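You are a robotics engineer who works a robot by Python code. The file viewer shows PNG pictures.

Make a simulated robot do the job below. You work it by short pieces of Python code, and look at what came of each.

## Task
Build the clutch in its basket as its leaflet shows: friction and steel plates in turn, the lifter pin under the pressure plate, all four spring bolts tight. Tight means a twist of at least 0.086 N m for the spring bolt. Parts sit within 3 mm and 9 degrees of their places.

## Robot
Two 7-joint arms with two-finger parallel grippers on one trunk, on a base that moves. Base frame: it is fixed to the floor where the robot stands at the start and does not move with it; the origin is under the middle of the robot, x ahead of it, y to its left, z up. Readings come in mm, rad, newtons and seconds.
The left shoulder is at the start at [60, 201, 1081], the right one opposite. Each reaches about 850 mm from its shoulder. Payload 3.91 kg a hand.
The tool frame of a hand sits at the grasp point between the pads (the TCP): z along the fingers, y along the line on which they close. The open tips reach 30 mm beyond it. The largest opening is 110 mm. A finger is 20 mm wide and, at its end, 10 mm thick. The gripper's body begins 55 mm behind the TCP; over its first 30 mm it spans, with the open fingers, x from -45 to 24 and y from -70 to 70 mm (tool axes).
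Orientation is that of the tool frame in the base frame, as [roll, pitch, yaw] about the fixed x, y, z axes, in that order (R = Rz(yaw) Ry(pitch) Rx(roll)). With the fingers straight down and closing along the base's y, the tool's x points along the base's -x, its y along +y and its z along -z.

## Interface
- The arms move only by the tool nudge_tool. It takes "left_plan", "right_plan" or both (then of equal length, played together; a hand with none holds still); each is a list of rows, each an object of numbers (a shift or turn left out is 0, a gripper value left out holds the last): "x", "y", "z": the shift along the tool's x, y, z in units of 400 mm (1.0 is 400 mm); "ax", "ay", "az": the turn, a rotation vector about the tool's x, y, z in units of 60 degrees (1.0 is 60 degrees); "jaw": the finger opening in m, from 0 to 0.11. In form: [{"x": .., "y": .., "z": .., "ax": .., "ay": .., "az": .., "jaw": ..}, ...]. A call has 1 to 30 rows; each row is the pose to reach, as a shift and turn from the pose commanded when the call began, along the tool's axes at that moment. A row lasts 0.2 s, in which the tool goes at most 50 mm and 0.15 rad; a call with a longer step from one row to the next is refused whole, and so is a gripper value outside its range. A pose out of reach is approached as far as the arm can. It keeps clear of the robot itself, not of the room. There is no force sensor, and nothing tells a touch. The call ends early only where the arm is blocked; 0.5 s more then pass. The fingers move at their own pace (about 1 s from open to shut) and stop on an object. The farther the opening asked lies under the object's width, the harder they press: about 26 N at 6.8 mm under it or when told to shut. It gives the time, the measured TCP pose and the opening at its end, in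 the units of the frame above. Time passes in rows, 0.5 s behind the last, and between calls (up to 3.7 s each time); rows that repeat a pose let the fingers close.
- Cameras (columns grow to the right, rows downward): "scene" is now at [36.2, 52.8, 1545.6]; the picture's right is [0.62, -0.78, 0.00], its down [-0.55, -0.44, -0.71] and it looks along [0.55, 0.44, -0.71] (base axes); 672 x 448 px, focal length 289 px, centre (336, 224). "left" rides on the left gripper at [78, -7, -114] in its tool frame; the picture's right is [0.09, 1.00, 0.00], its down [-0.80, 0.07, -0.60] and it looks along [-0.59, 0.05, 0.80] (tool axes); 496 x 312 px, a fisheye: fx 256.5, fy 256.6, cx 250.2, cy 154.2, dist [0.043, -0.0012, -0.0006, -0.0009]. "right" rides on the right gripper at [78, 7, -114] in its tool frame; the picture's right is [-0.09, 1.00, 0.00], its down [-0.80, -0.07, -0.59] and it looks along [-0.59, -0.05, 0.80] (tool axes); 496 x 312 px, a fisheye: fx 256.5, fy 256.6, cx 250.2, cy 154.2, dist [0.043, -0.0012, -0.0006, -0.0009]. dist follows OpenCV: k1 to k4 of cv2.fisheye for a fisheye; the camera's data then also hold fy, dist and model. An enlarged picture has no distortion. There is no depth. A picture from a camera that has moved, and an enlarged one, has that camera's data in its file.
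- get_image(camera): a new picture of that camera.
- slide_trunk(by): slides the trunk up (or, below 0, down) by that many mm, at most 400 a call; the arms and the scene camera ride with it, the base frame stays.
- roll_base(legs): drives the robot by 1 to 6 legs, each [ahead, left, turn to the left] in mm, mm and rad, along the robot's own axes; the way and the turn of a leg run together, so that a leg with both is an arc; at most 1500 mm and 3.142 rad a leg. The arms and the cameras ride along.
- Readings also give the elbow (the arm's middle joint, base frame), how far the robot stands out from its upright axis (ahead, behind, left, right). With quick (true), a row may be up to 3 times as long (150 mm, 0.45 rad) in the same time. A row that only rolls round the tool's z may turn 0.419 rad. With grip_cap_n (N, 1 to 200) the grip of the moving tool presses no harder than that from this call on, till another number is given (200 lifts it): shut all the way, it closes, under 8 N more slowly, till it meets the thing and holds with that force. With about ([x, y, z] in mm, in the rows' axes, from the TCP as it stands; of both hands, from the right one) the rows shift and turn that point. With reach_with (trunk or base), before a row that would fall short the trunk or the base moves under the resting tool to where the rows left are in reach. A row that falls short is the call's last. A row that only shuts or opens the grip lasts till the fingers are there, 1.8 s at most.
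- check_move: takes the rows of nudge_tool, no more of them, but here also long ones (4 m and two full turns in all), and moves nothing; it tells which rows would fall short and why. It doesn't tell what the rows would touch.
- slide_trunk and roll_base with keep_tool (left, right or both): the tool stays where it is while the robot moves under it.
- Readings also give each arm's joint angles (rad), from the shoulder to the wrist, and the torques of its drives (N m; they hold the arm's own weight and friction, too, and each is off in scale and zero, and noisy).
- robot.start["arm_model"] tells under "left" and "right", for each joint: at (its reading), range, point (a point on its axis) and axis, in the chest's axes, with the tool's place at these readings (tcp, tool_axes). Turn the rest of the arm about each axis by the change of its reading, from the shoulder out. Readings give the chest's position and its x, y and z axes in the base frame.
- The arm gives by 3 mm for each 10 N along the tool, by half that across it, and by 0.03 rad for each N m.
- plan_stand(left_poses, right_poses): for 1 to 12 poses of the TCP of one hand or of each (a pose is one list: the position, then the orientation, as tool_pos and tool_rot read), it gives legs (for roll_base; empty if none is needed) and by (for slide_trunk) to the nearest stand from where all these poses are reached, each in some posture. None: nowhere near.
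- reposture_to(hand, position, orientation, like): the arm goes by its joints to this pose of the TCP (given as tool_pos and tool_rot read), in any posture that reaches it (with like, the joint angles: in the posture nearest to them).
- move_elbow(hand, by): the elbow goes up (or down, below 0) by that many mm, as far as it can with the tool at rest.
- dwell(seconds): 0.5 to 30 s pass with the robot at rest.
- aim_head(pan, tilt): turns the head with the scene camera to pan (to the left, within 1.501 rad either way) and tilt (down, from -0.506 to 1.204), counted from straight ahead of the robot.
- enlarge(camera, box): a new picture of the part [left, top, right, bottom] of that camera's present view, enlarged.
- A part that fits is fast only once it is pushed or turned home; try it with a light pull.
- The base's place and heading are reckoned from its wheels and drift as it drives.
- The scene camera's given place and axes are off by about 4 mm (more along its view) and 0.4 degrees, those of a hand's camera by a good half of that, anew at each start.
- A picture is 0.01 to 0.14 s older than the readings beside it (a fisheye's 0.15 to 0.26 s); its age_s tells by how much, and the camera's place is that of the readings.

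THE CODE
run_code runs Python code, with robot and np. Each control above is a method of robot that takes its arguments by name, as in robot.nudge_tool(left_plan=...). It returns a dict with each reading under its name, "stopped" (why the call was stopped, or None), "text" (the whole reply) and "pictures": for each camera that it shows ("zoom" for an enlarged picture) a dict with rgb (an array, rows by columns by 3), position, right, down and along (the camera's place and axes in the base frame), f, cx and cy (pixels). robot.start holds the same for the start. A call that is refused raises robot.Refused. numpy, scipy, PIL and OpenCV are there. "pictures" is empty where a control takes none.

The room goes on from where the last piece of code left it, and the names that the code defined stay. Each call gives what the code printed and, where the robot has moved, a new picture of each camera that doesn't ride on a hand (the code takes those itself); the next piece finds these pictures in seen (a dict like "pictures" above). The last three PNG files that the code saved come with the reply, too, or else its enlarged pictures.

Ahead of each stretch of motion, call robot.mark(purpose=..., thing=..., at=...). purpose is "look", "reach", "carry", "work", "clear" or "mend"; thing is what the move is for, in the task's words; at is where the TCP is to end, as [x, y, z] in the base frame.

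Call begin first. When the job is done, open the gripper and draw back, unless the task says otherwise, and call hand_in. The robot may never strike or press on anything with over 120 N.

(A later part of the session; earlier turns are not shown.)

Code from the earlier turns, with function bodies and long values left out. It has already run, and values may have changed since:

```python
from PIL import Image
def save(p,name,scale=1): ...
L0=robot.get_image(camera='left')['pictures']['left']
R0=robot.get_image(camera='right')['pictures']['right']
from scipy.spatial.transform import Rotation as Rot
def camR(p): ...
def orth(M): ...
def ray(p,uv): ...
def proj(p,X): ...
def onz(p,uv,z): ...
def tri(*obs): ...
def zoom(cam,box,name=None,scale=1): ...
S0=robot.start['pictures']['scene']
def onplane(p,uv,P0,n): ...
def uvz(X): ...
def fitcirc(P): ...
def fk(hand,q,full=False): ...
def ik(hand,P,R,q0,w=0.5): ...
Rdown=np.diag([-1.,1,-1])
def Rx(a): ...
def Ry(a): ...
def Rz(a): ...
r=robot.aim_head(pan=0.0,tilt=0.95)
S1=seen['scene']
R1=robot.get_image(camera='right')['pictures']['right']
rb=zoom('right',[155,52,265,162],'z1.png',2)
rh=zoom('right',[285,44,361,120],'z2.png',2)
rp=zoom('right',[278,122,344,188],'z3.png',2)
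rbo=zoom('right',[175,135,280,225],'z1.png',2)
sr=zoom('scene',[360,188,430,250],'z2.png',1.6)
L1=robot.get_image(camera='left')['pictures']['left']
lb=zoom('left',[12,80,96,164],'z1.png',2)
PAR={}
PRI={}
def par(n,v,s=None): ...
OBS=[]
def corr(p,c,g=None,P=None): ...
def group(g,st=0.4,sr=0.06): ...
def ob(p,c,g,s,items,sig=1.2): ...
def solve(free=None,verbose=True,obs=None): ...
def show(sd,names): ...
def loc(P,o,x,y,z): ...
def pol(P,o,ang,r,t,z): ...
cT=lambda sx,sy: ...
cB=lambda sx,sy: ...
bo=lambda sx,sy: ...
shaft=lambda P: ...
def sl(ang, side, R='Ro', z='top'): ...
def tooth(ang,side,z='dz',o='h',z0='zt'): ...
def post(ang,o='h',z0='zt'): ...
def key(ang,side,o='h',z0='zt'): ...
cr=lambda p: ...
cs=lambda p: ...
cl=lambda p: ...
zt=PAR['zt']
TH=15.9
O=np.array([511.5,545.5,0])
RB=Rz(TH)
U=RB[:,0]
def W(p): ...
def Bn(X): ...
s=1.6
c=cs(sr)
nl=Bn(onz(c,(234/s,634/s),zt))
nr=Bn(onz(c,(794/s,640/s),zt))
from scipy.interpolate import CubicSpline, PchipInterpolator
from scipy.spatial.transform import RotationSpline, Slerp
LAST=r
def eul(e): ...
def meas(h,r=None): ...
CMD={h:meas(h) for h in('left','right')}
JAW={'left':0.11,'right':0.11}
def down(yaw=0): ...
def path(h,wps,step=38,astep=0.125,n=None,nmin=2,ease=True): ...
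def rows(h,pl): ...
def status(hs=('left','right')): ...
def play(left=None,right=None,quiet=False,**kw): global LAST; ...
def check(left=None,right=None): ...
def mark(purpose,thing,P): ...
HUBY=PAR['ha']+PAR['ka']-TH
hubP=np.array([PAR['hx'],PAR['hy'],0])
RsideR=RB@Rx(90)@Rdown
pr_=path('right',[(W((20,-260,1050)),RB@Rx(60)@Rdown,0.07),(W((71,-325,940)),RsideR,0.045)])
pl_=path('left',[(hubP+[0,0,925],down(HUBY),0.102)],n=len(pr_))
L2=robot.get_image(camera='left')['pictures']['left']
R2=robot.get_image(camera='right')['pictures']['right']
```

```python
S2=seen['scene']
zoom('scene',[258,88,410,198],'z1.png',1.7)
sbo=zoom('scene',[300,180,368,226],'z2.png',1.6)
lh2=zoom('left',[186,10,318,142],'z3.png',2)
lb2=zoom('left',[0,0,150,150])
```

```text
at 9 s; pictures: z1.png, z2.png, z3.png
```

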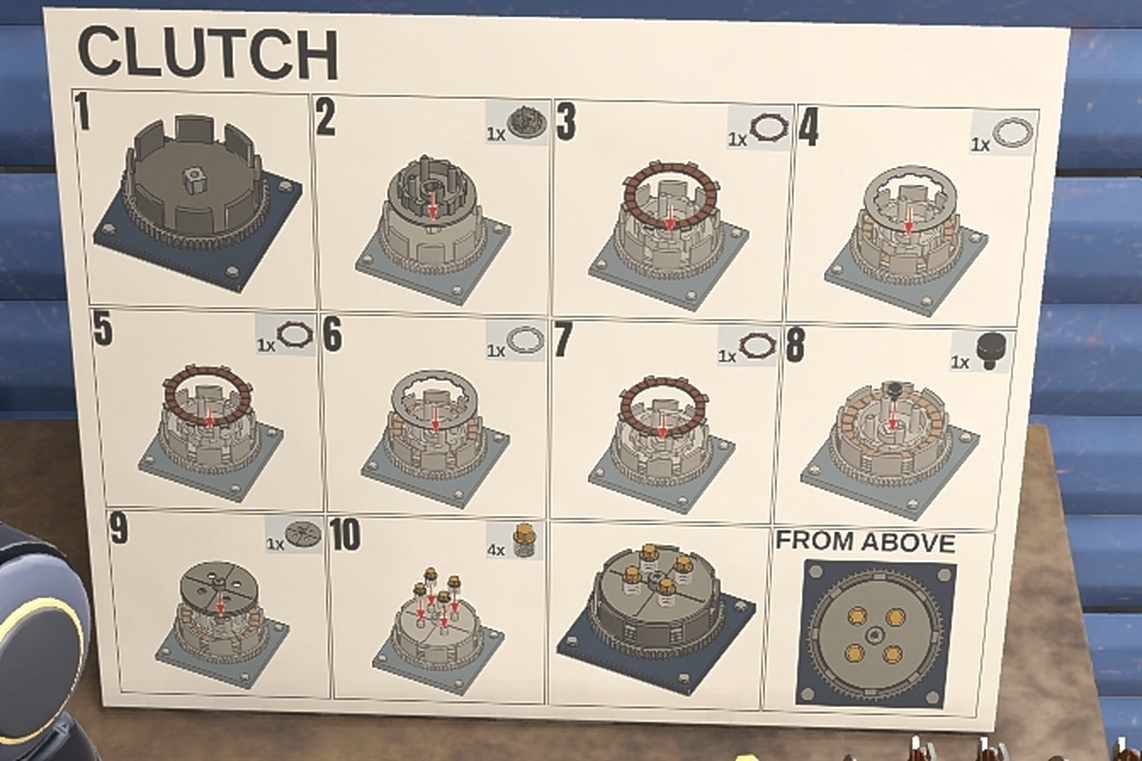

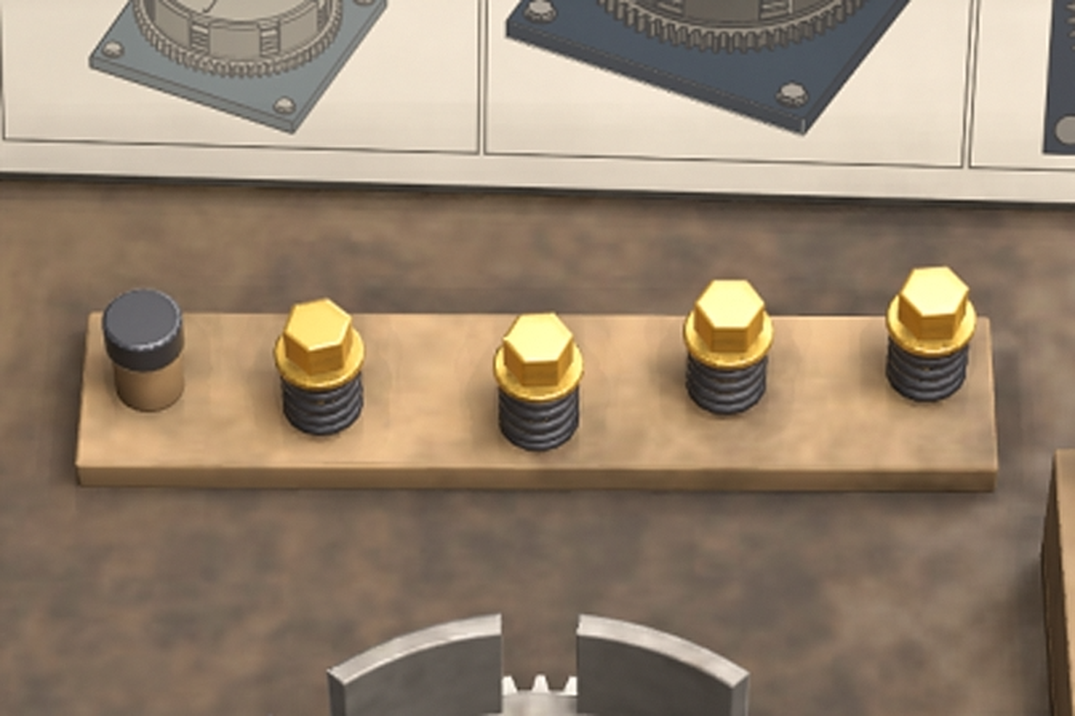

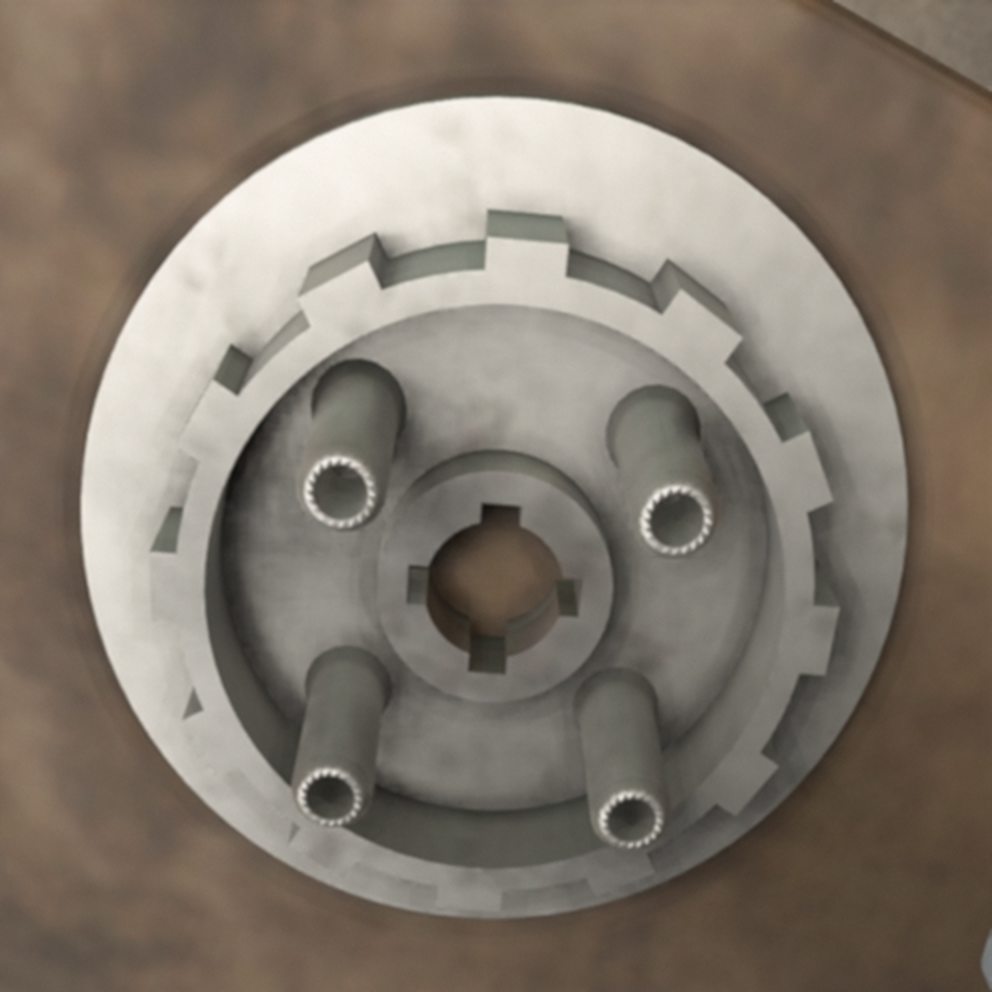

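```python
zoom('scene',[262,160,332,195],'z1.png',1.7)
save(lb2,'z2.png',2)
rf2=zoom('right',[100,5,270,175],'z3.png',2)
```

```text
at 9 s; pictures: z1.png, z2.png, z3.png
```

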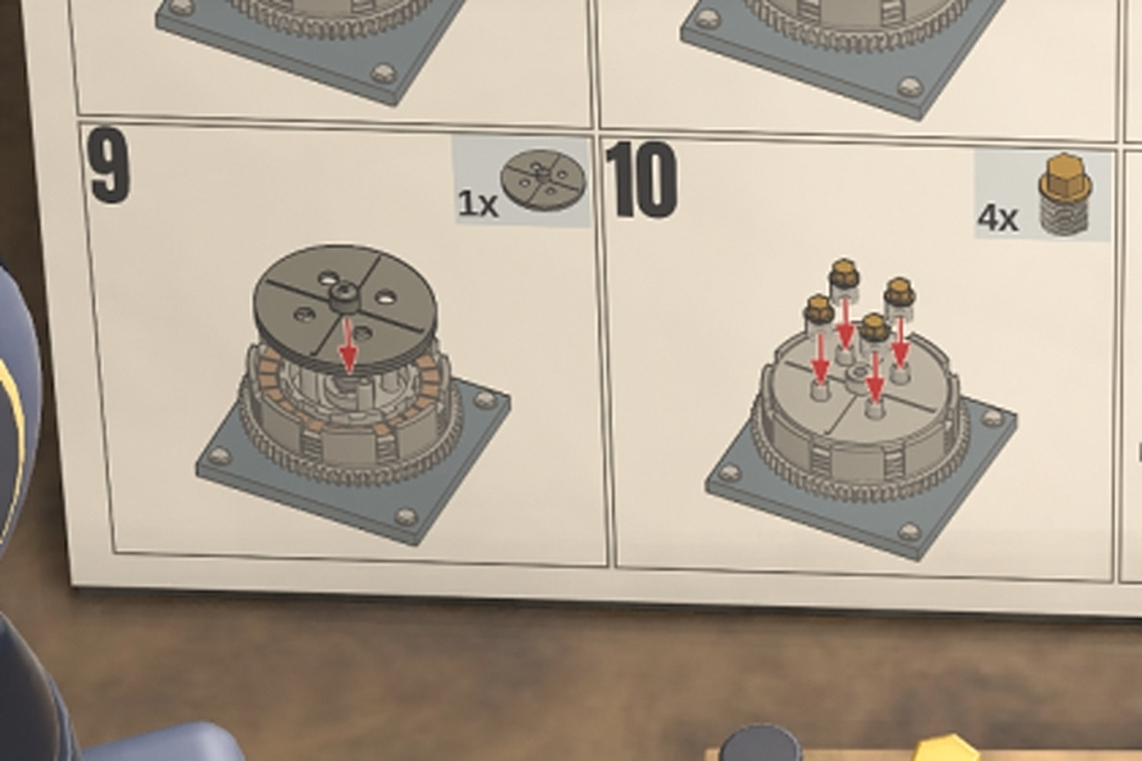

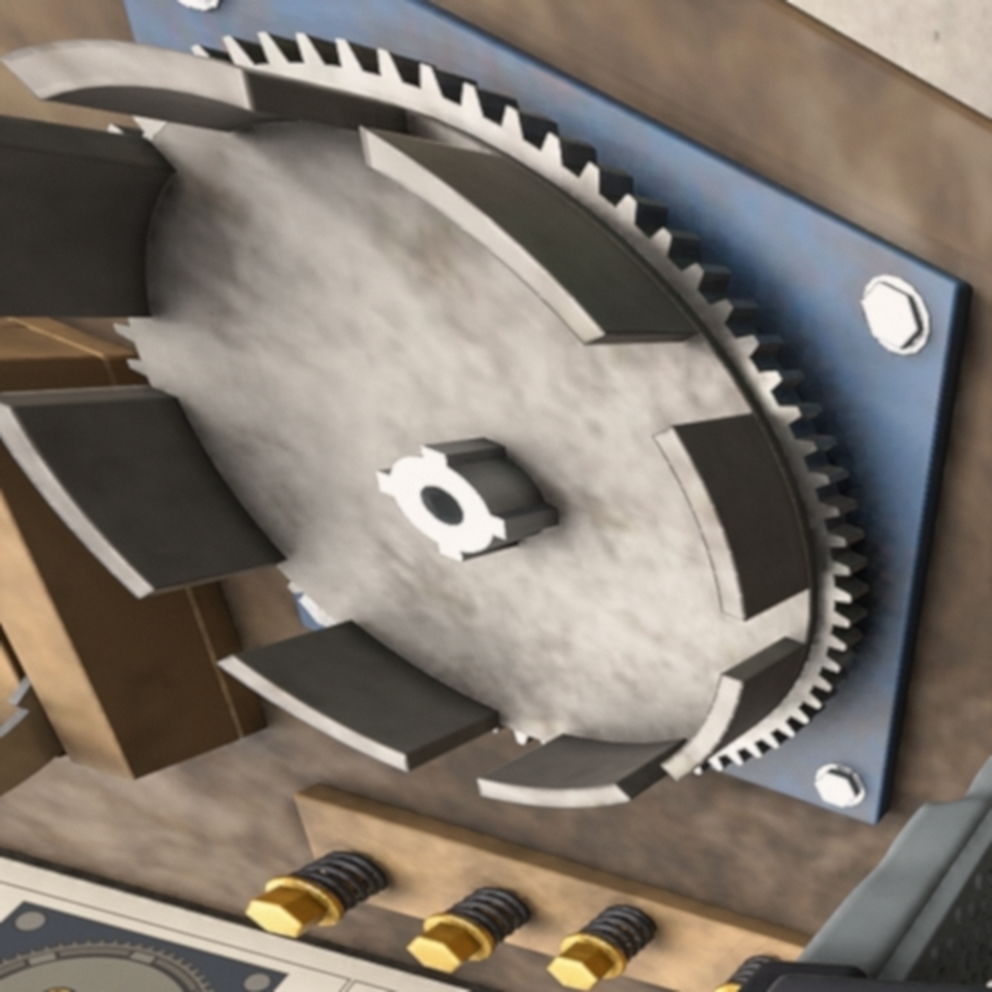

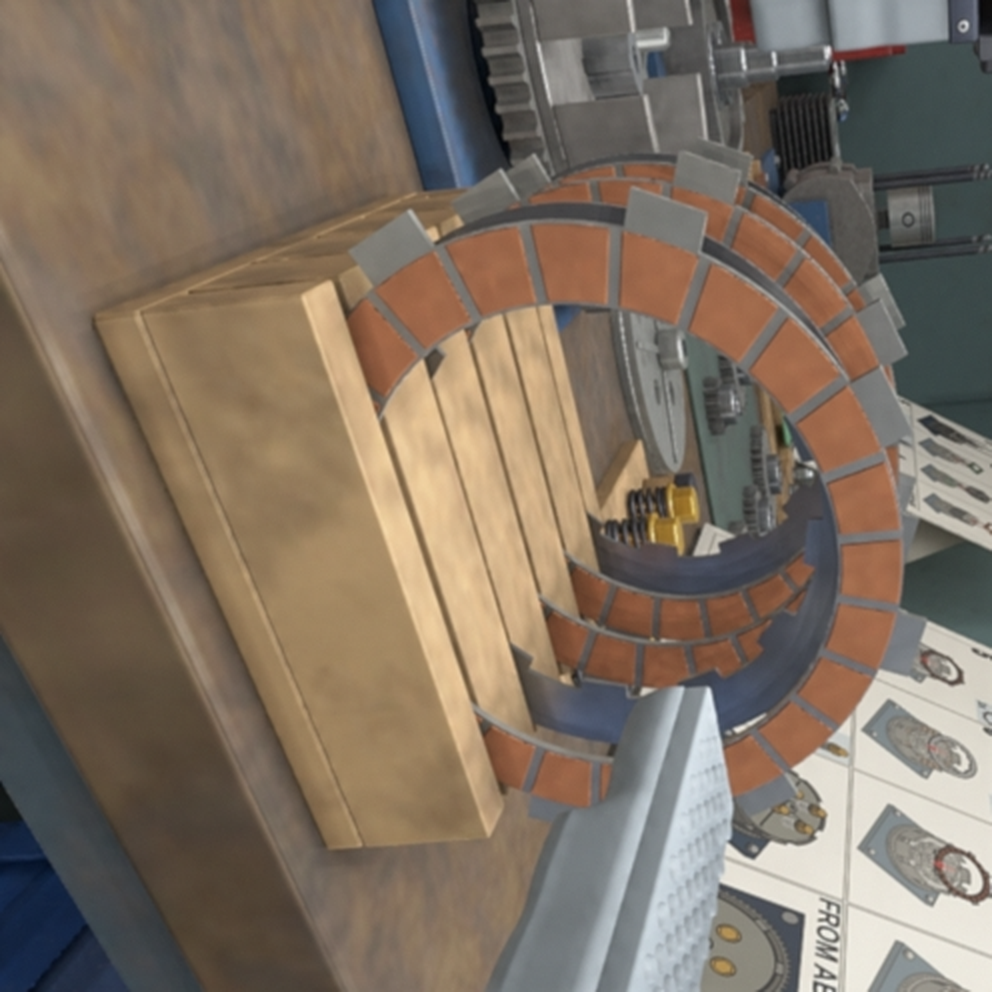

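```python
from PIL import ImageDraw
def overlay(p,lines,name,scale=2,col=(255,0,0),pts=None):
    im=Image.fromarray(p['rgb']).resize((int(p['rgb'].shape[1]*scale),int(p['rgb'].shape[0]*scale)),Image.LANCZOS); d=ImageDraw.Draw(im)
    for L in lines:
        uv=proj(p,np.array(L))*scale
        d.line([tuple(x) for x in uv],fill=col,width=1)
    if pts is not None:
        for x in proj(p,np.array(pts))*scale: d.ellipse([x[0]-2,x[1]-2,x[0]+2,x[1]+2],outline=(0,255,0))
    if name: im.save(name)
    return im
def fingerlines(h,r=None):
    r=LAST if r is None else r
    P,R=meas(h,r); w=r[h+'_grip_width']/2; out=[]
    for s in(1,-1):
        out.append([P+R@np.array(p) for p in [(10,s*w,0),(10,s*w,30),(-10,s*w,30),(-10,s*w,0)]])
        out.append([P+R@np.array(p) for p in [(10,s*w,30),(10,s*(w+10),30),(10,s*(w+10),0)]])
    return out
lf1=zoom('left',[125,90,195,160]); lf2=zoom('left',[305,100,375,170]); rfa=zoom('right',[185,85,325,185])
ST2=LAST
overlay(cl(lf1),fingerlines('left'),'z1.png'); overlay(cl(lf2),fingerlines('left'),'z2.png'); overlay(cr(rfa),fingerlines('right'),'z3.png');
```

```text
at 9 s; pictures: z1.png, z2.png, z3.png
```

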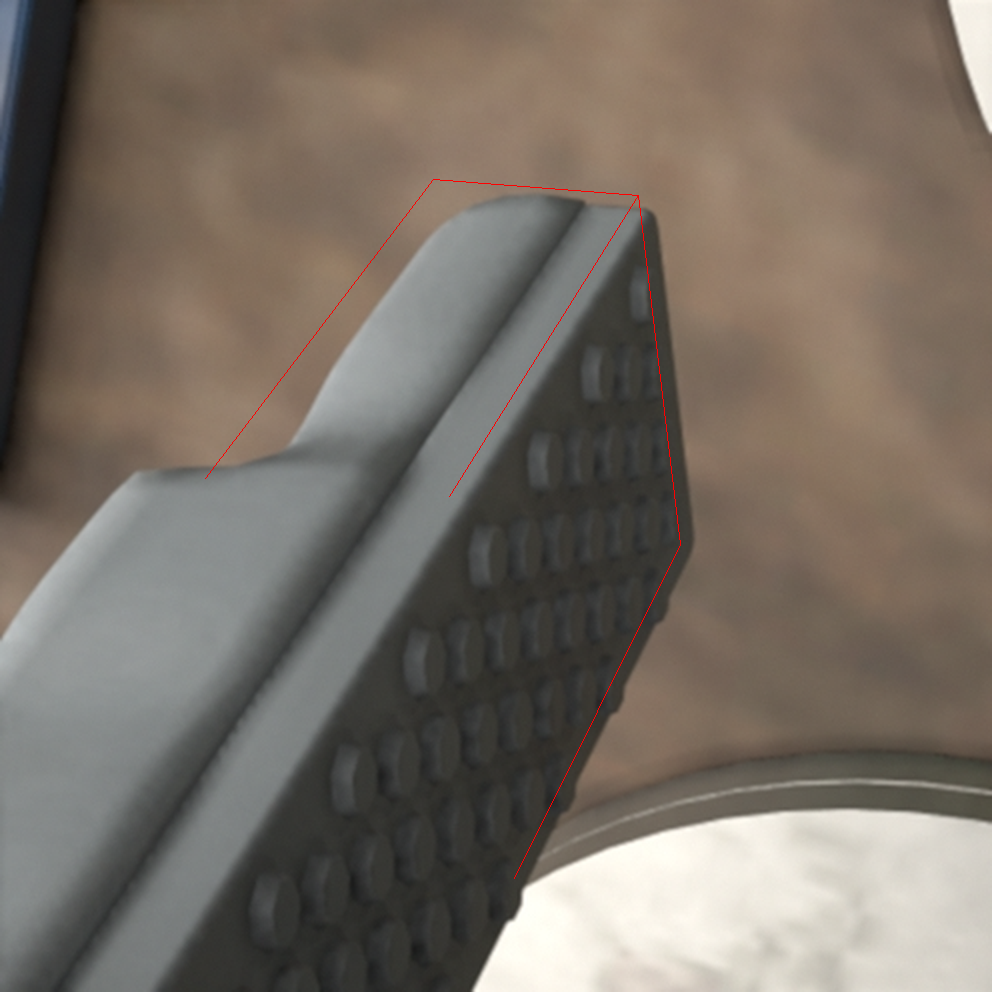

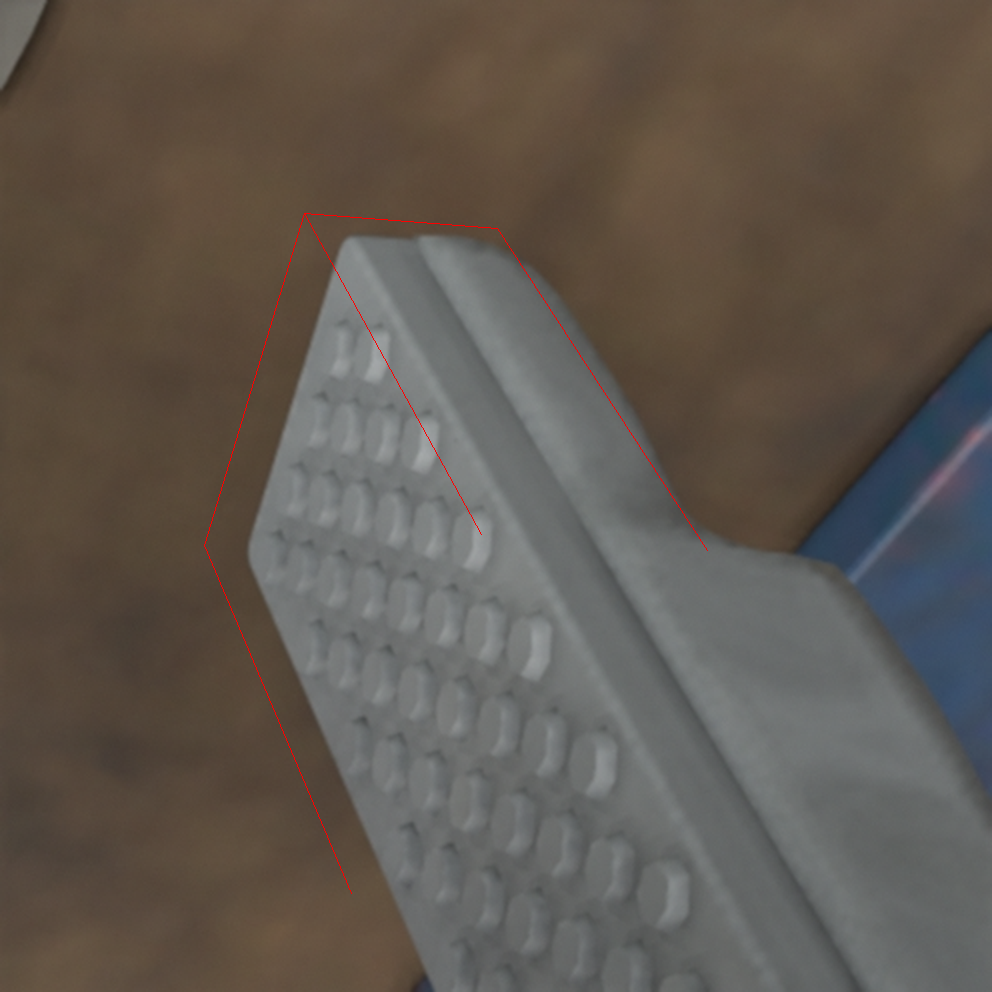

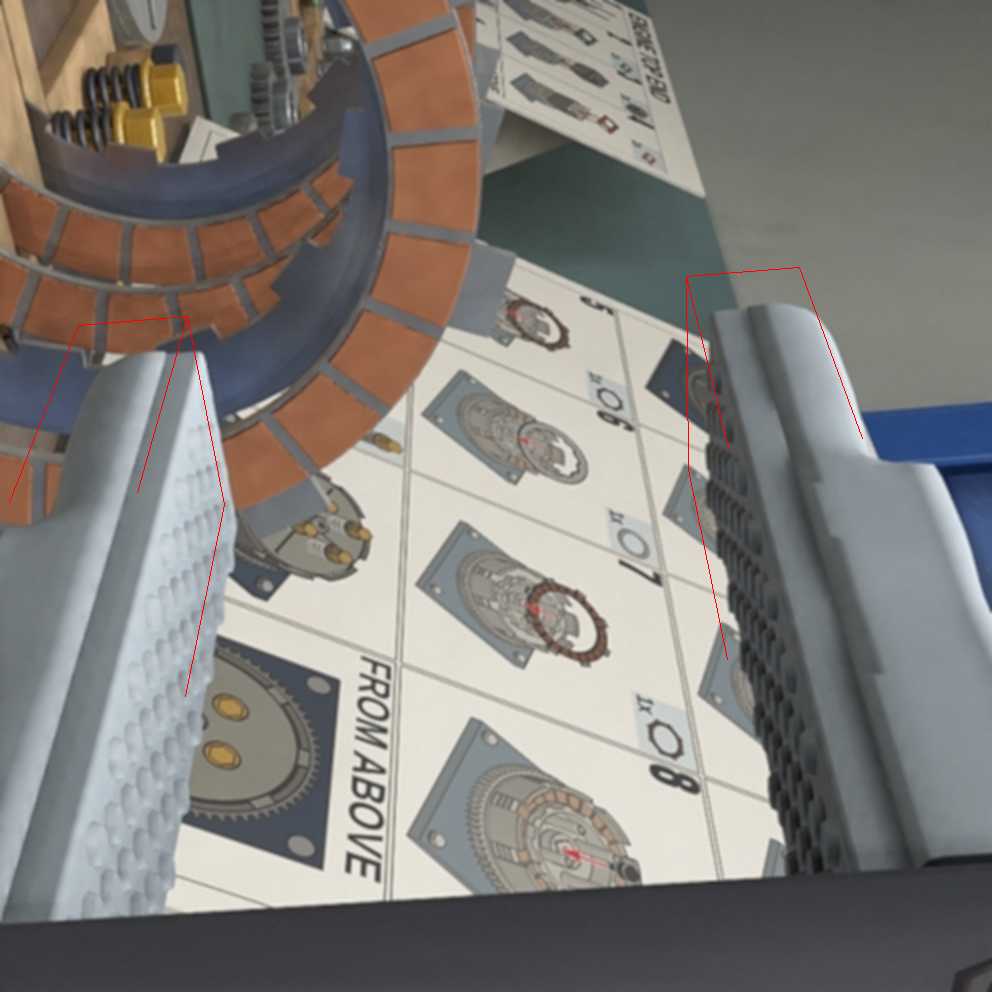

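```python
par('fx',9.7,0.4); par('fy',0.5,0.4); par('ftz',30,0.4)
def toolof(p,h):
    # nominal tool pose from a picture's nominal camera pose
    return MOUNT[h](p)
MT={}
for h,p in(('left',L2),('right',R2)):
    P,R=meas(h,ST2); Rc=orth(camR(p)); MT[h]=(R.T@(p['position']-P),Rc@R); print(h,MT[h])
def toolof(p,h):
    R=orth(camR(p)).T@MT[h][1]; return np.array(p['position'])-R@MT[h][0],R
def tip(p,h,w,sx,sy):
    P0,R0=toolof(p,h); return lambda P:P0+R0@np.array([sx*P['fx'],sy*(w/2+P['fy']),P['ftz']])
def obt(p,h,w,s,items): OBS.append((p,h,None,[tip(p,h,w,sx,sy) for sx,sy,_ in items],np.array([uv for _,_,uv in items],float)/s,2.5/s))
obt(lf1,'left',101.9,2,[(1,-1,(651,208)),(-1,-1,(694,543))]); obt(lf2,'left',101.9,2,[(1,1,(345,236)),(-1,1,(247,555))])
obt(rfa,'right',45,2,[(1,-1,(201,352)),(-1,-1,(237,531)),(1,1,(712,310))])
obt(rb,'right',110,2,[(1,-1,(126,614)),(-1,-1,(196,823))]); obt(rh,'right',110,2,[(1,1,(613,801))]); obt(rp,'right',110,2,[(-1,1,(829,133))])
ob(lh2,'left','L2',2,[(tooth(195,1),(487,237)),(tooth(195,-1),(568,243)),(tooth(195,1,'fz'),(488,209)),(tooth(195,-1,'fz'),(564,216)),
 (tooth(165,1),(682,288)),(tooth(165,-1),(742,335)),(tooth(165,1,'fz'),(667,259)),(tooth(225,1),(299,302)),(tooth(225,-1),(368,261)),(tooth(225,-1,'fz'),(376,234)),
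 (tooth(135,1),(810,432)),(tooth(135,-1),(833,501)),(tooth(105,1),(838,607)),(tooth(105,-1),(826,673)),(tooth(75,1),(777,766)),(tooth(75,-1),(735,815)),
 (post(135),(677,520)),(post(225),(339,492)),(post(45),(630,818)),(post(315),(330,796)),
 (key(180,1),(483,504)),(key(180,-1),(521,506)),(key(0,-1),(468,671)),(key(0,1),(505,673)),(key(90,1),(581,580)),(key(90,-1),(578,617)),(key(270,-1),(408,564)),(key(270,1),(406,601))])
ob(lb2,'left','L2',2,[(cT(-1,1),(958,283)),(cT(1,1),(877,823)),(bo(-1,1),(889,316)),(bo(1,1),(836,788)),(shaft,(442,505)),
 (sl(135,1),(605,335)),(sl(135,1,'Ri'),(586,343)),(sl(135,-1),(673,428)),(sl(135,-1,'Ri'),(654,437)),(sl(180,-1),(365,128)),(sl(180,-1,'Ri'),(367,163)),(sl(180,1),(246,70)),(sl(180,1,'Ri'),(250,108)),
 (sl(90,1),(745,618)),(sl(90,1,'Ri'),(725,610)),(sl(90,-1),(742,681)),(sl(90,-1,'Ri'),(723,674))])
sd=solve(); show(sd,list(PAR))
```

```text
left (array([  79.586,   -6.156, -113.273]), array([[ 0.087,  0.996, -0.003],
       [-0.8  ,  0.068, -0.596],
       [-0.593,  0.054,  0.803]]))
right (array([  77.386,    7.623, -114.341]), array([[-0.089,  0.996,  0.001],
       [-0.801, -0.071, -0.595],
       [-0.592, -0.054,  0.804]]))
S1 27 rms 0.83 max 2.7 at 21
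R1 24 rms 1.18 max 3.0 at 23
L1 14 rms 1.06 max 2.8 at 12
S1 18 rms 0.75 max 1.9 at 5
R1 18 rms 0.55 max 1.8 at 9
L1 9 rms 0.99 max 1.9 at 0
None 2 rms 0.9 max 1.1 at 1
None 2 rms 0.56 max 0.9 at 1
None 3 rms 0.93 max 1.7 at 1
None 2 rms 0.19 max 0.3 at 1
None 1 rms 0.69 max 1.0 at 0
None 1 rms 0.58 max 0.6 at 0
L2 28 rms 0.94 max 4.1 at 7
L2 17 rms 1.03 max 2.6 at 12
scene_t0=4.64±1.32, scene_r0=0.22±0.11, scene_t1=2.53±1.29, scene_r1=-0.03±0.10, scene_t2=2.14±1.26, scene_r2=-0.13±0.08, left_t0=-0.50±0.26, left_r0=0.07±0.07, left_t1=0.86±0.32, left_r1=0.25±0.08, left_t2=-0.85±0.67, left_r2=0.05±0.06, right_t0=-1.04±0.29, right_r0=0.02±0.09, right_t1=-3.56±0.36, right_r1=-0.10±0.09, right_t2=-2.19±0.68, right_r2=0.02±0.06, bx=508.59±0.60, by=544.26±0.45, ba=15.84±0.07, zt=821.94±0.97, bw=71.02±0.14, bh=8.38±0.25, bbo=60.57±0.13, bbh=12.61±0.27, sz=48.81±0.30, Ro=59.82±0.13, Ri=55.84±0.13, sw=6.92±0.04, top=59.28±0.27, fl=34.86±0.41, hx=434.32±0.48, hy=705.38±0.35, ha=20.78±0.08, pr=25.81±0.06, pz=35.58±0.38, tr=41.57±0.08, tw=4.31±0.03, dz=19.94±0.37, fz=3.86±0.38, S1_t0=0.07±0.40, S1_r0=0.01±0.06, S1_t1=0.04±0.40, S1_r1=-0.00±0.06, S1_t2=0.04±0.40, S1_r2=-0.00±0.06, R1_t0=0.50±0.39, R1_r0=0.05±0.06, R1_t1=0.59±0.39, R1_r1=-0.04±0.06, R1_t2=0.23±0.35, R1_r2=-0.01±0.05, L1_t0=-0.07±0.38, L1_r0=-0.05±0.06, L1_t1=-0.38±0.39, L1_r1=0.04±0.05, L1_t2=-0.45±0.44, L1_r2=-0.13±0.06, pa=15.07±0.11, kr=10.85±0.04, kw=2.36±0.04, kz=12.33±0.38, ka=14.89±0.21, fx=9.62±0.07, fy=0.73±0.20, ftz=30.03±0.38, L2_t0=-0.17±0.34, L2_r0=0.01±0.05, L2_t1=-0.19±0.33, L2_r1=0.01±0.05, L2_t2=0.07±0.34, L2_r2=0.02±0.05
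at 9 s; pictures: none, as the robot has not moved
```

```python
def mt(p,h,r):
    P,R=meas(h,r); Rc=orth(camR(p)); return R.T@(p['position']-P),np.degrees(Rot.from_matrix((Rc@R)@MT[h][1].T).as_rotvec())
for h,lst in(('left',[(L0,robot.start),(L1,r),(L2,ST2)]),('right',[(R0,robot.start),(R1,r),(R2,ST2)])):
    for p,rr in lst: print(h,*mt(p,h,rr))
g=robot.get_image(camera='left'); print(g['text']); print(g['pictures']['left']['position'],L2['position'],lh2['position'])
print(ST2['text'])
```

```text
left [  79.435   -6.053 -112.532] [-0.099  0.203  0.023]
left [  77.952   -7.521 -111.418] [-0.144  0.086  0.207]
left [  79.586   -6.156 -113.273] [0. 0. 0.]
right [  77.016    6.342 -112.956] [-0.073 -0.171  0.034]
right [  78.029    7.449 -112.65 ] [-0.092 -0.187 -0.079]
right [  77.386    7.623 -114.341] [0. 0. 0.]
taken
[ 375.8  654.8 1039.8] [ 375.8  654.8 1039.8] [ 375.8  654.8 1039.8]
time_s: 9.2
left_tool_pos: [436.6, 705.8, 926.2]
left_tool_rot: [-3.14, -0.004, -2.519]
left_grip_width: 101.9
left_joint angles: [-0.059, 0.576, 0.066, 1.897, -0.55, 0.792, 0.864]
left_joint torques: [-5.56, -9.87, 2.65, -3.85, -0.03, -0.03, -0.01]
left_elbow: [219.1, 762.1, 1350.1]
right_tool_pos: [668.0, 251.6, 938.5]
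right_tool_rot: [1.564, -0.002, -2.862]
right_grip_width: 45.0
right_joint angles: [0.738, 1.19, 0.199, 0.883, 0.777, 1.855, -0.674]
right_joint torques: [-5.04, -19.85, 3.41, -3.1, 0.9, 0.72, 0.01]
right_elbow: [473.8, 71.8, 1126.3]
left joints allow a turn about the tool's z of: [4.363, -3.491]
right joints allow a turn about the tool's z of: [3.665, -2.967]
trunk travel left (down, up): [-525.0, 65.0]
robot x, y, heading: [66.6, 414.9, 0.283]
stands out: [580.0, 287.0, 354.0, 574.0]
chest position: [69.9, 414.3, 1080.7]
chest axes: [[0.9587, 0.2844, -0.0021], [-0.2844, 0.9587, 0.0007], [0.0023, -0.0001, 1.0]]
head pan, tilt: [-0.002, 0.949]
at 9 s; pictures: none, as the robot has not moved
```

```python
for h,lst in(('left',[(L0,robot.start),(L1,r),(L2,ST2)]),('right',[(R0,robot.start),(R1,r),(R2,ST2)])):
    m=[mt(p,h,rr) for p,rr in lst]
    MT[h]=(np.mean([x[0] for x in m],0),Rot.from_rotvec(np.radians(np.mean([x[1] for x in m],0))).as_matrix()@MT[h][1])
OBS[:]=[o for o in OBS if o[2] is not None]
obt(lf1,'left',101.9,2,[(1,-1,(651,208)),(-1,-1,(694,543))]); obt(lf2,'left',101.9,2,[(1,1,(345,236)),(-1,1,(247,555))])
obt(rfa,'right',45,2,[(1,-1,(201,352)),(-1,-1,(237,531)),(1,1,(712,310))])
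obt(rb,'right',110,2,[(1,-1,(126,614)),(-1,-1,(196,823))]); obt(rh,'right',110,2,[(1,1,(613,801))]); obt(rp,'right',110,2,[(-1,1,(829,133))])
for n in PRI:
    if n[:3] in('S1_','R1_','L1_','L2_'): PRI[n]=(0,0.6 if '_t' in n else 0.1)
def group(g,st=0.6,sr=0.1):
    if f'{g}_t0' not in PAR:
        for i in range(3): par(f'{g}_t{i}',0,st); par(f'{g}_r{i}',0,sr)
sd=solve(verbose=False); show(sd,list(PAR))
# camera-to-tool after correction
CT={}
def setCT():
    for h,p in(('left',L2),('right',R2)):
        P,R=toolof(p,h); q=corr(p,h); CT[h]=(R.T@(q['position']-P),camR(q)@R)
setCT()
def truetool(q,h):
    R=orth(camR(q)).T@CT[h][1]; return np.array(q['position'])-R@CT[h][0],R
def retarget(h,Tnow,Pdes,Rdes):
    """commanded pose that brings the tool, seen now at Tnow, to (Pdes,Rdes)"""
    return CMD[h][0]+(Pdes-Tnow[0]), Rdes@Tnow[1].T@CMD[h][1]
zt=PAR['zt']; TH=PAR['ba']; O=np.array([PAR['bx'],PAR['by'],0]); RB=Rz(TH); U=RB[:,0]; V=RB[:,1]
Tn=truetool(corr(L2,'left','L2'),'left'); print(Tn[0],CMD['left'][0],np.degrees(Rot.from_matrix(Tn[1]@CMD['left'][1].T).as_rotvec()))
HUBY=PAR['ha']+15-TH
Pg,Rg=retarget('left',Tn,np.array([PAR['hx'],PAR['hy'],zt+39.5]),down(HUBY)); print(Pg,HUBY)
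mark('reach','clutch hub',Pg)
play(left=path('left',[(Pg,Rg,0.094)],step=22))
play(left=[(Pg,Rg,0.074)])
z=zoom('left',[150,30,350,230],'z1.png',2)
```

```text
scene_t0=4.21±1.45, scene_r0=0.21±0.13, scene_t1=2.10±1.36, scene_r1=-0.02±0.13, scene_t2=1.43±1.48, scene_r2=-0.12±0.11, left_t0=0.11±0.31, left_r0=0.09±0.09, left_t1=1.04±0.35, left_r1=0.19±0.10, left_t2=-1.54±0.70, left_r2=0.05±0.06, right_t0=-0.82±0.34, right_r0=-0.02±0.11, right_t1=-2.70±0.39, right_r1=-0.06±0.10, right_t2=-2.69±0.71, right_r2=0.03±0.07, bx=508.37±0.76, by=544.70±0.62, ba=15.85±0.08, zt=822.40±1.17, bw=71.05±0.18, bh=8.38±0.25, bbo=60.59±0.16, bbh=12.64±0.27, sz=48.86±0.31, Ro=59.82±0.16, Ri=55.85±0.15, sw=6.93±0.04, top=59.33±0.29, fl=34.89±0.42, hx=434.07±0.62, hy=705.88±0.48, ha=20.79±0.09, pr=25.82±0.07, pz=35.62±0.39, tr=41.60±0.10, tw=4.31±0.03, dz=19.98±0.38, fz=3.91±0.39, S1_t0=0.14±0.60, S1_r0=0.02±0.10, S1_t1=0.08±0.59, S1_r1=-0.00±0.10, S1_t2=0.06±0.59, S1_r2=-0.01±0.10, R1_t0=0.79±0.57, R1_r0=0.04±0.09, R1_t1=0.29±0.47, R1_r1=-0.07±0.09, R1_t2=0.20±0.47, R1_r2=-0.01±0.07, L1_t0=-0.19±0.56, L1_r0=-0.05±0.08, L1_t1=-0.30±0.51, L1_r1=0.06±0.08, L1_t2=-0.73±0.62, L1_r2=-0.13±0.07, pa=15.07±0.11, kr=10.85±0.05, kw=2.36±0.04, kz=12.35±0.39, ka=14.90±0.21, fx=9.60±0.07, fy=0.66±0.20, ftz=30.11±0.39, L2_t0=-0.33±0.49, L2_r0=0.03±0.08, L2_t1=-0.06±0.45, L2_r1=0.04±0.08, L2_t2=0.26±0.49, L2_r2=0.04±0.07
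[436.242 705.868 926.971] [436.683 707.21  925.   ] [-0.081  0.094 -0.215]
[434.506 707.222 859.929] 19.943969145363194
t 10.6 rows 5 chest [70.0, 414.3, 1080.7]
left B [-28.5 173.7 859.6] meas-cmd [-1.8 -2.8 -0.3] [-0.02  0.12  0.18] w 93.9 q [-0.06  0.73 -0.01  1.92 -0.63  0.6   0.94] tq [-5.97, -10.8, 2.66, -2.47, -0.02, 0.1, -0.06]
t 11.6 rows 1 chest [70.1, 414.3, 1080.7]
left B [-28.6 173.9 859.1] meas-cmd [-1.9 -2.6 -0.8] [-0.02  0.12  0.18] w 83.7 q [-0.06  0.73 -0.01  1.92 -0.63  0.6   0.94] tq [-5.77, -10.94, 2.48, -2.35, -0.04, -0.12, 0.0]
at 12 s; pictures: scene, z1.png
```

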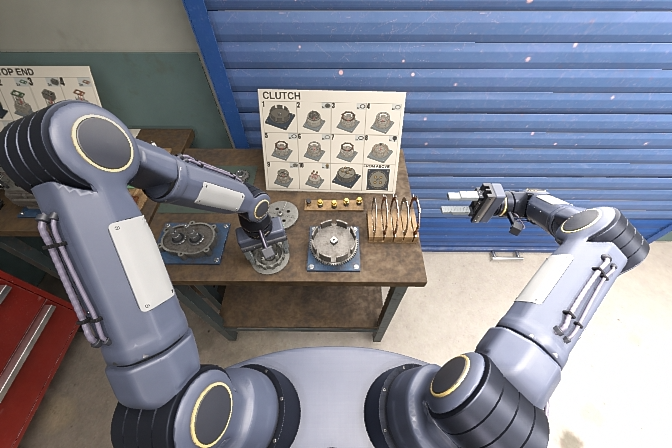

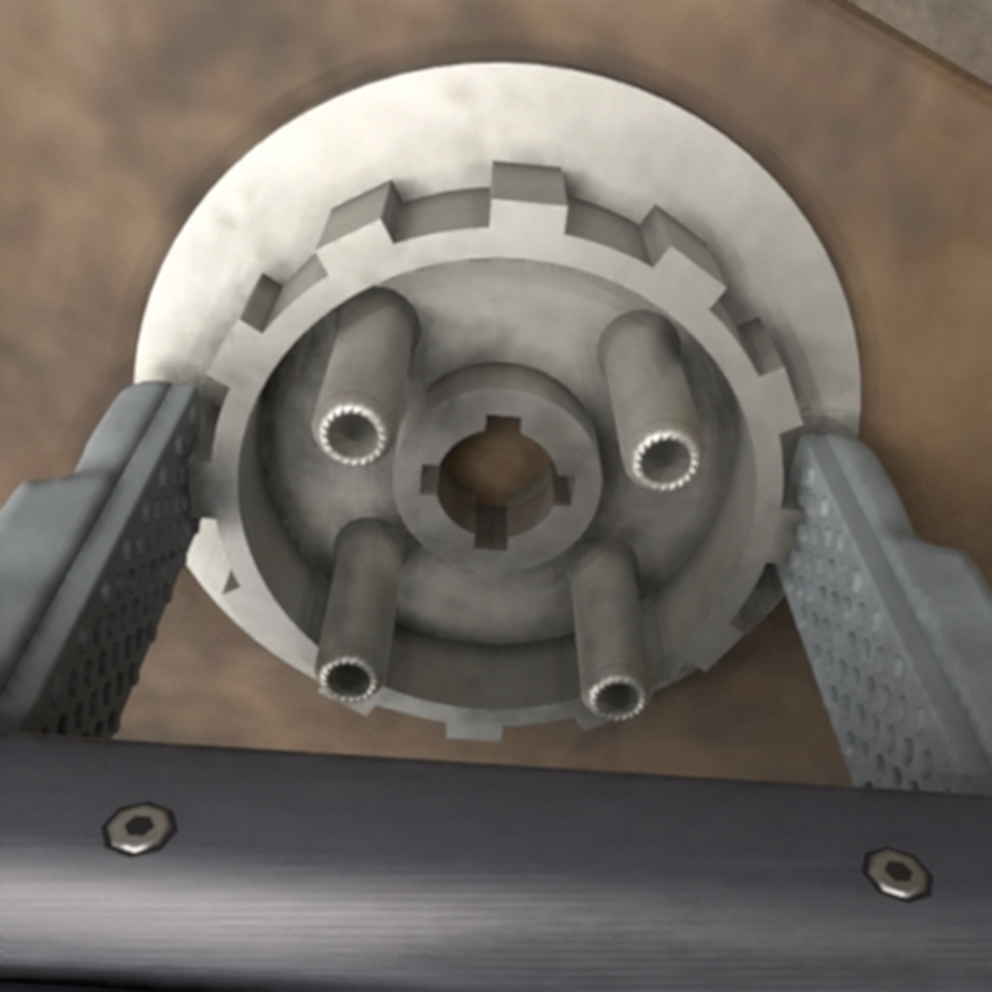

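```python
lh3=z
off=CMD['left'][0]-np.array([PAR['hx'],PAR['hy'],zt+39.5])+np.array([1,1,0])*0.5
Rof=CMD['left'][1]@down(HUBY).T
P1=CMD['left'][0]+[0,0,62]; P2=W((-8,70,zt+39.5+86))+off; P3=W((0,0,zt+39.5+71))+off
mark('carry','clutch hub',W((0,0,zt+74)))
play(left=path('left',[(P1,CMD['left'][1]),(P2,Rof@down(6)),(P3,Rof@down(0))],step=30))
lh4=zoom('left',[120,0,380,215],'z1.png',2)
sh4=zoom('scene',[295,205,375,275],'z2.png',1.6)
```

```text
t 14.4 rows 11 chest [70.3, 413.9, 1080.9]
left B [  0.3   1.2 932.7] meas-cmd [-1.1 -0.3  1.8] [ 0.1  -0.12  0.13] w 83.7 q [-0.36  0.84  0.18  1.63 -0.57  0.93  0.88] tq [-6.23, -12.85, 3.75, -4.83, -0.03, 0.0, -0.09]
at 14 s; pictures: scene, z1.png, z2.png
```

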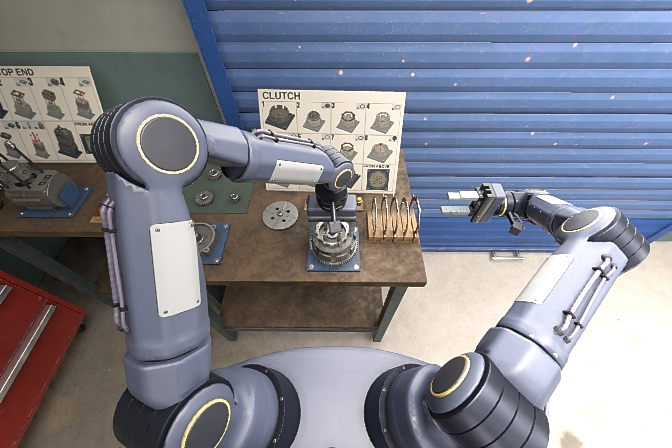

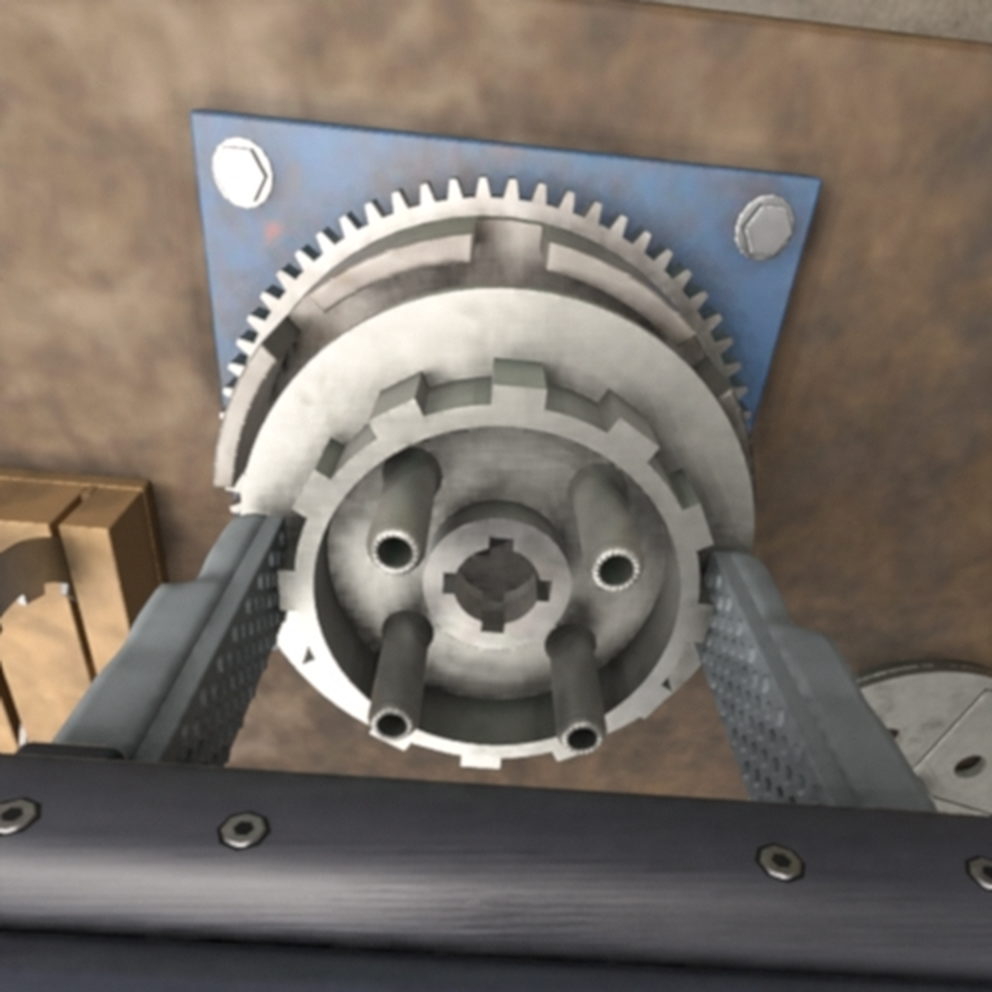

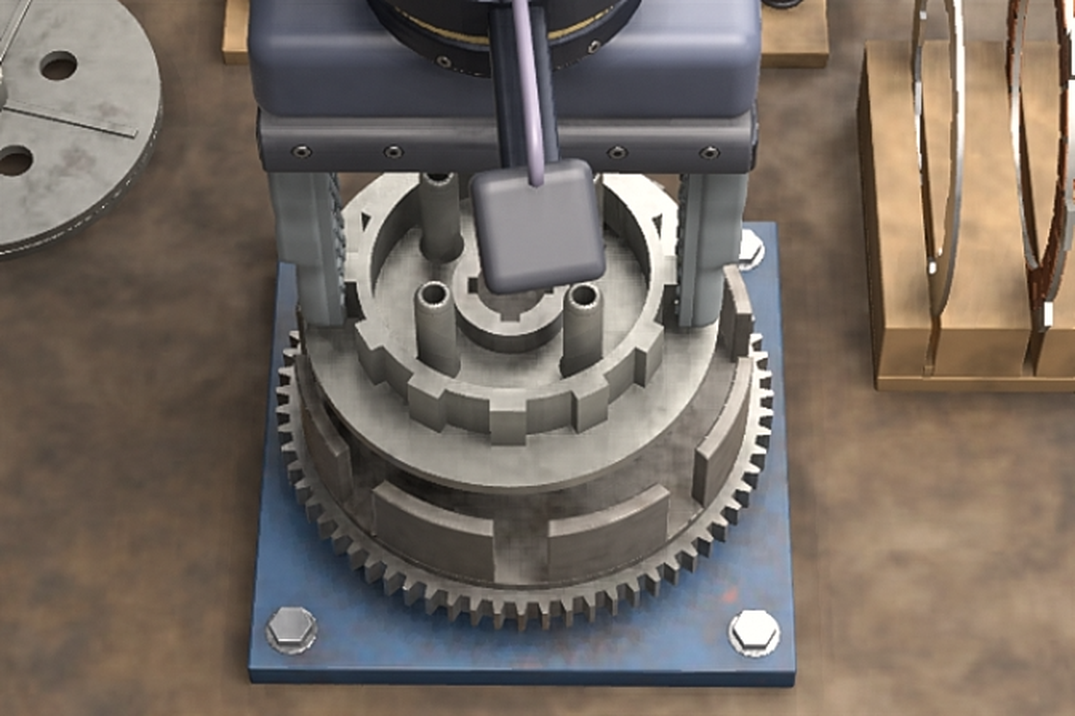

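```python
def newobj(o,p,yaw=0,tilt=1.5):
    for n,v in zip(('x','y','z'),p): par(o+'_'+n,v,15)
    par(o+'_rx',0,tilt); par(o+'_ry',0,tilt); par(o+'_a',yaw,15)
def objT(o,P=None):
    P=PAR if P is None else P
    return W((P[o+'_x'],P[o+'_y'],zt+P[o+'_z'])), RB@Rot.from_rotvec(np.radians([P[o+'_rx'],P[o+'_ry'],0])).as_matrix()@Rz(P[o+'_a'])
def op(o,p):
    p=np.array(p,float)
    def f(P):
        t,R=objT(o,P); return t+R@p
    return f
def pp_(ang,r,t,z):
    a=np.radians(ang); return (r*np.cos(a)-t*np.sin(a),r*np.sin(a)+t*np.cos(a),z)
def onames(o): return [o+'_'+n for n in('x','y','z','rx','ry','a')]
def gnames(*gs): return [f'{g}_{k}{i}' for g in gs for k in 'tr' for i in range(3)]
# hub frame: keyways and teeth at 0
hT=lambda o,ang,side,z='dz':op(o,pp_(ang,PAR['tr'],side*PAR['tw'],PAR[z]))
hP=lambda o,ang:op(o,pp_(ang,PAR['pr'],0,PAR['pz']))
hK=lambda o,ang,side:op(o,pp_(ang,PAR['kr'],side*PAR['kw'],PAR['kz']))
o='H4'; newobj(o,(0,0,70)); n0=len(OBS)
ob(lh4,'left','L4',2,[(cT(-1,-1),(191,113)),(cT(-1,1),(821,181)),(bo(-1,-1),(239,172)),(bo(-1,1),(768,229)),(sl(180,1),(473,233)),(sl(180,1,'Ri'),(471,260)),(sl(180,-1),(549,242)),(sl(180,-1,'Ri'),(547,268)),
 (sl(180,1,'Ro','fl'),(476,217)),(sl(180,-1,'Ro','fl'),(543,226)),(sl(225,-1),(310,297)),(sl(225,-1,'Ri'),(327,311)),(sl(270,-1),(213,485)),(sl(270,-1,'Ri'),(231,487)),
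 (hT(o,180,1),(492,386)),(hT(o,180,-1),(546,391)),(hT(o,180,1,'fz'),(494,358)),(hT(o,180,-1,'fz'),(544,364)),(hT(o,210,1),(369,423)),(hT(o,210,-1),(416,397)),(hT(o,210,-1,'fz'),(423,372)),(hT(o,150,1),(618,420)),(hT(o,150,-1),(659,449)),
 (hP(o,225),(394,550)),(hP(o,135),(616,569)),(hP(o,315),(391,723)),(hP(o,45),(582,737)),(hT(o,0,-1),(460,765)),(hT(o,0,1),(500,769)),
 (hK(o,180,1),(490,537)),(hK(o,180,-1),(514,539)),(hK(o,0,-1),(481,630)),(hK(o,0,1),(504,632)),(hK(o,90,1),(551,581)),(hK(o,90,-1),(549,602)),(hK(o,270,-1),(443,573)),(hK(o,270,1),(441,593))])
ob(sh4,'scene','S4',1.6,[(cT(-1,1),(249,667)),(cT(-1,-1),(796,671)),(cB(-1,1),(250,682)),(cB(-1,-1),(795,686)),(cT(1,-1),(776,223)),(bo(-1,1),(291,623)),(bo(-1,-1),(754,627)),
 (sl(180,-1),(494,533)),(sl(180,-1,'Ri'),(494,520)),(sl(180,1),(549,534)),(sl(180,1,'Ri'),(549,521)),(sl(225,-1),(669,493)),(sl(225,-1,'Ri'),(659,483)),(sl(135,1),(373,490)),(sl(135,1,'Ri'),(384,480)),
 (hP(o,135),(433,293)),(hP(o,225),(583,295)),(hT(o,180,-1),(490,410)),(hT(o,180,1),(526,411)),(hT(o,180,-1,'fz'),(492,444)),(hT(o,180,1,'fz'),(525,445)),(hT(o,210,-1),(577,400)),(hT(o,210,1),(608,386)),(hT(o,150,-1),(408,384)),(hT(o,150,1),(439,398))])
sd=solve(onames(o)+gnames('L4','S4'),obs=OBS[n0:]); show(sd,list(sd))
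Tn=truetool(corr(lh4,'left','L4'),'left'); print('tool',Bn(Tn[0]),np.degrees(Rot.from_matrix(RB.T@Tn[1]@Rdown.T).as_rotvec()))
```

```text
L4 37 rms 0.94 max 2.7 at 10
S4 25 rms 0.8 max 1.6 at 7
H4_x=-0.66±0.19, H4_y=2.92±0.14, H4_z=70.86±0.35, H4_rx=0.34±0.26, H4_ry=-0.33±0.23, H4_a=-0.10±0.13, L4_t0=0.60±0.24, L4_t1=-0.96±0.26, L4_t2=-0.05±0.28, L4_r0=-0.10±0.09, L4_r1=0.04±0.07, L4_r2=0.02±0.06, S4_t0=0.33±0.55, S4_t1=0.29±0.55, S4_t2=0.05±0.53, S4_r0=0.02±0.04, S4_r1=0.01±0.04, S4_r2=0.00±0.06
tool [ -1.451   2.646 932.541] [ 0.144 -0.186  0.311]
at 14 s; pictures: none, as the robot has not moved
```

```python
def shift(h,d,rot=(0,0,0),about=None):
    P,R=CMD[h]; Rr=RB@Rot.from_rotvec(np.radians(rot)).as_matrix()@RB.T
    if about is not None: P=about+Rr@(P-about)
    return P+RB@np.array(d,float),Rr@R
a=shift('left',(0.66,-2.92,-6),(-0.2,0.2,0.1)); b=shift('left',(0.66,-2.92,-18.5),(-0.2,0.2,0.1))
play(left=[(*a,JAW['left']),(*b,JAW['left'])])
lh5=zoom('left',[120,0,380,215],'z1.png',2)
sh5=zoom('scene',[295,205,375,275],'z2.png',1.6)
lh5z=zoom('left',[220,85,284,149],'z3.png',2)
```

```text
t 15.3 rows 2 chest [70.3, 413.9, 1080.9]
left B [  0.2  -2.8 911.8] meas-cmd [-1.9 -1.3 -0.6] [-0.17  0.31 -0.14] w 83.7 q [-0.34  0.89  0.19  1.62 -0.59  0.9   0.9 ] tq [-6.53, -12.87, 4.35, -5.06, 0.06, 0.17, -0.1]
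at 15 s; pictures: scene, z1.png, z2.png, z3.png
```

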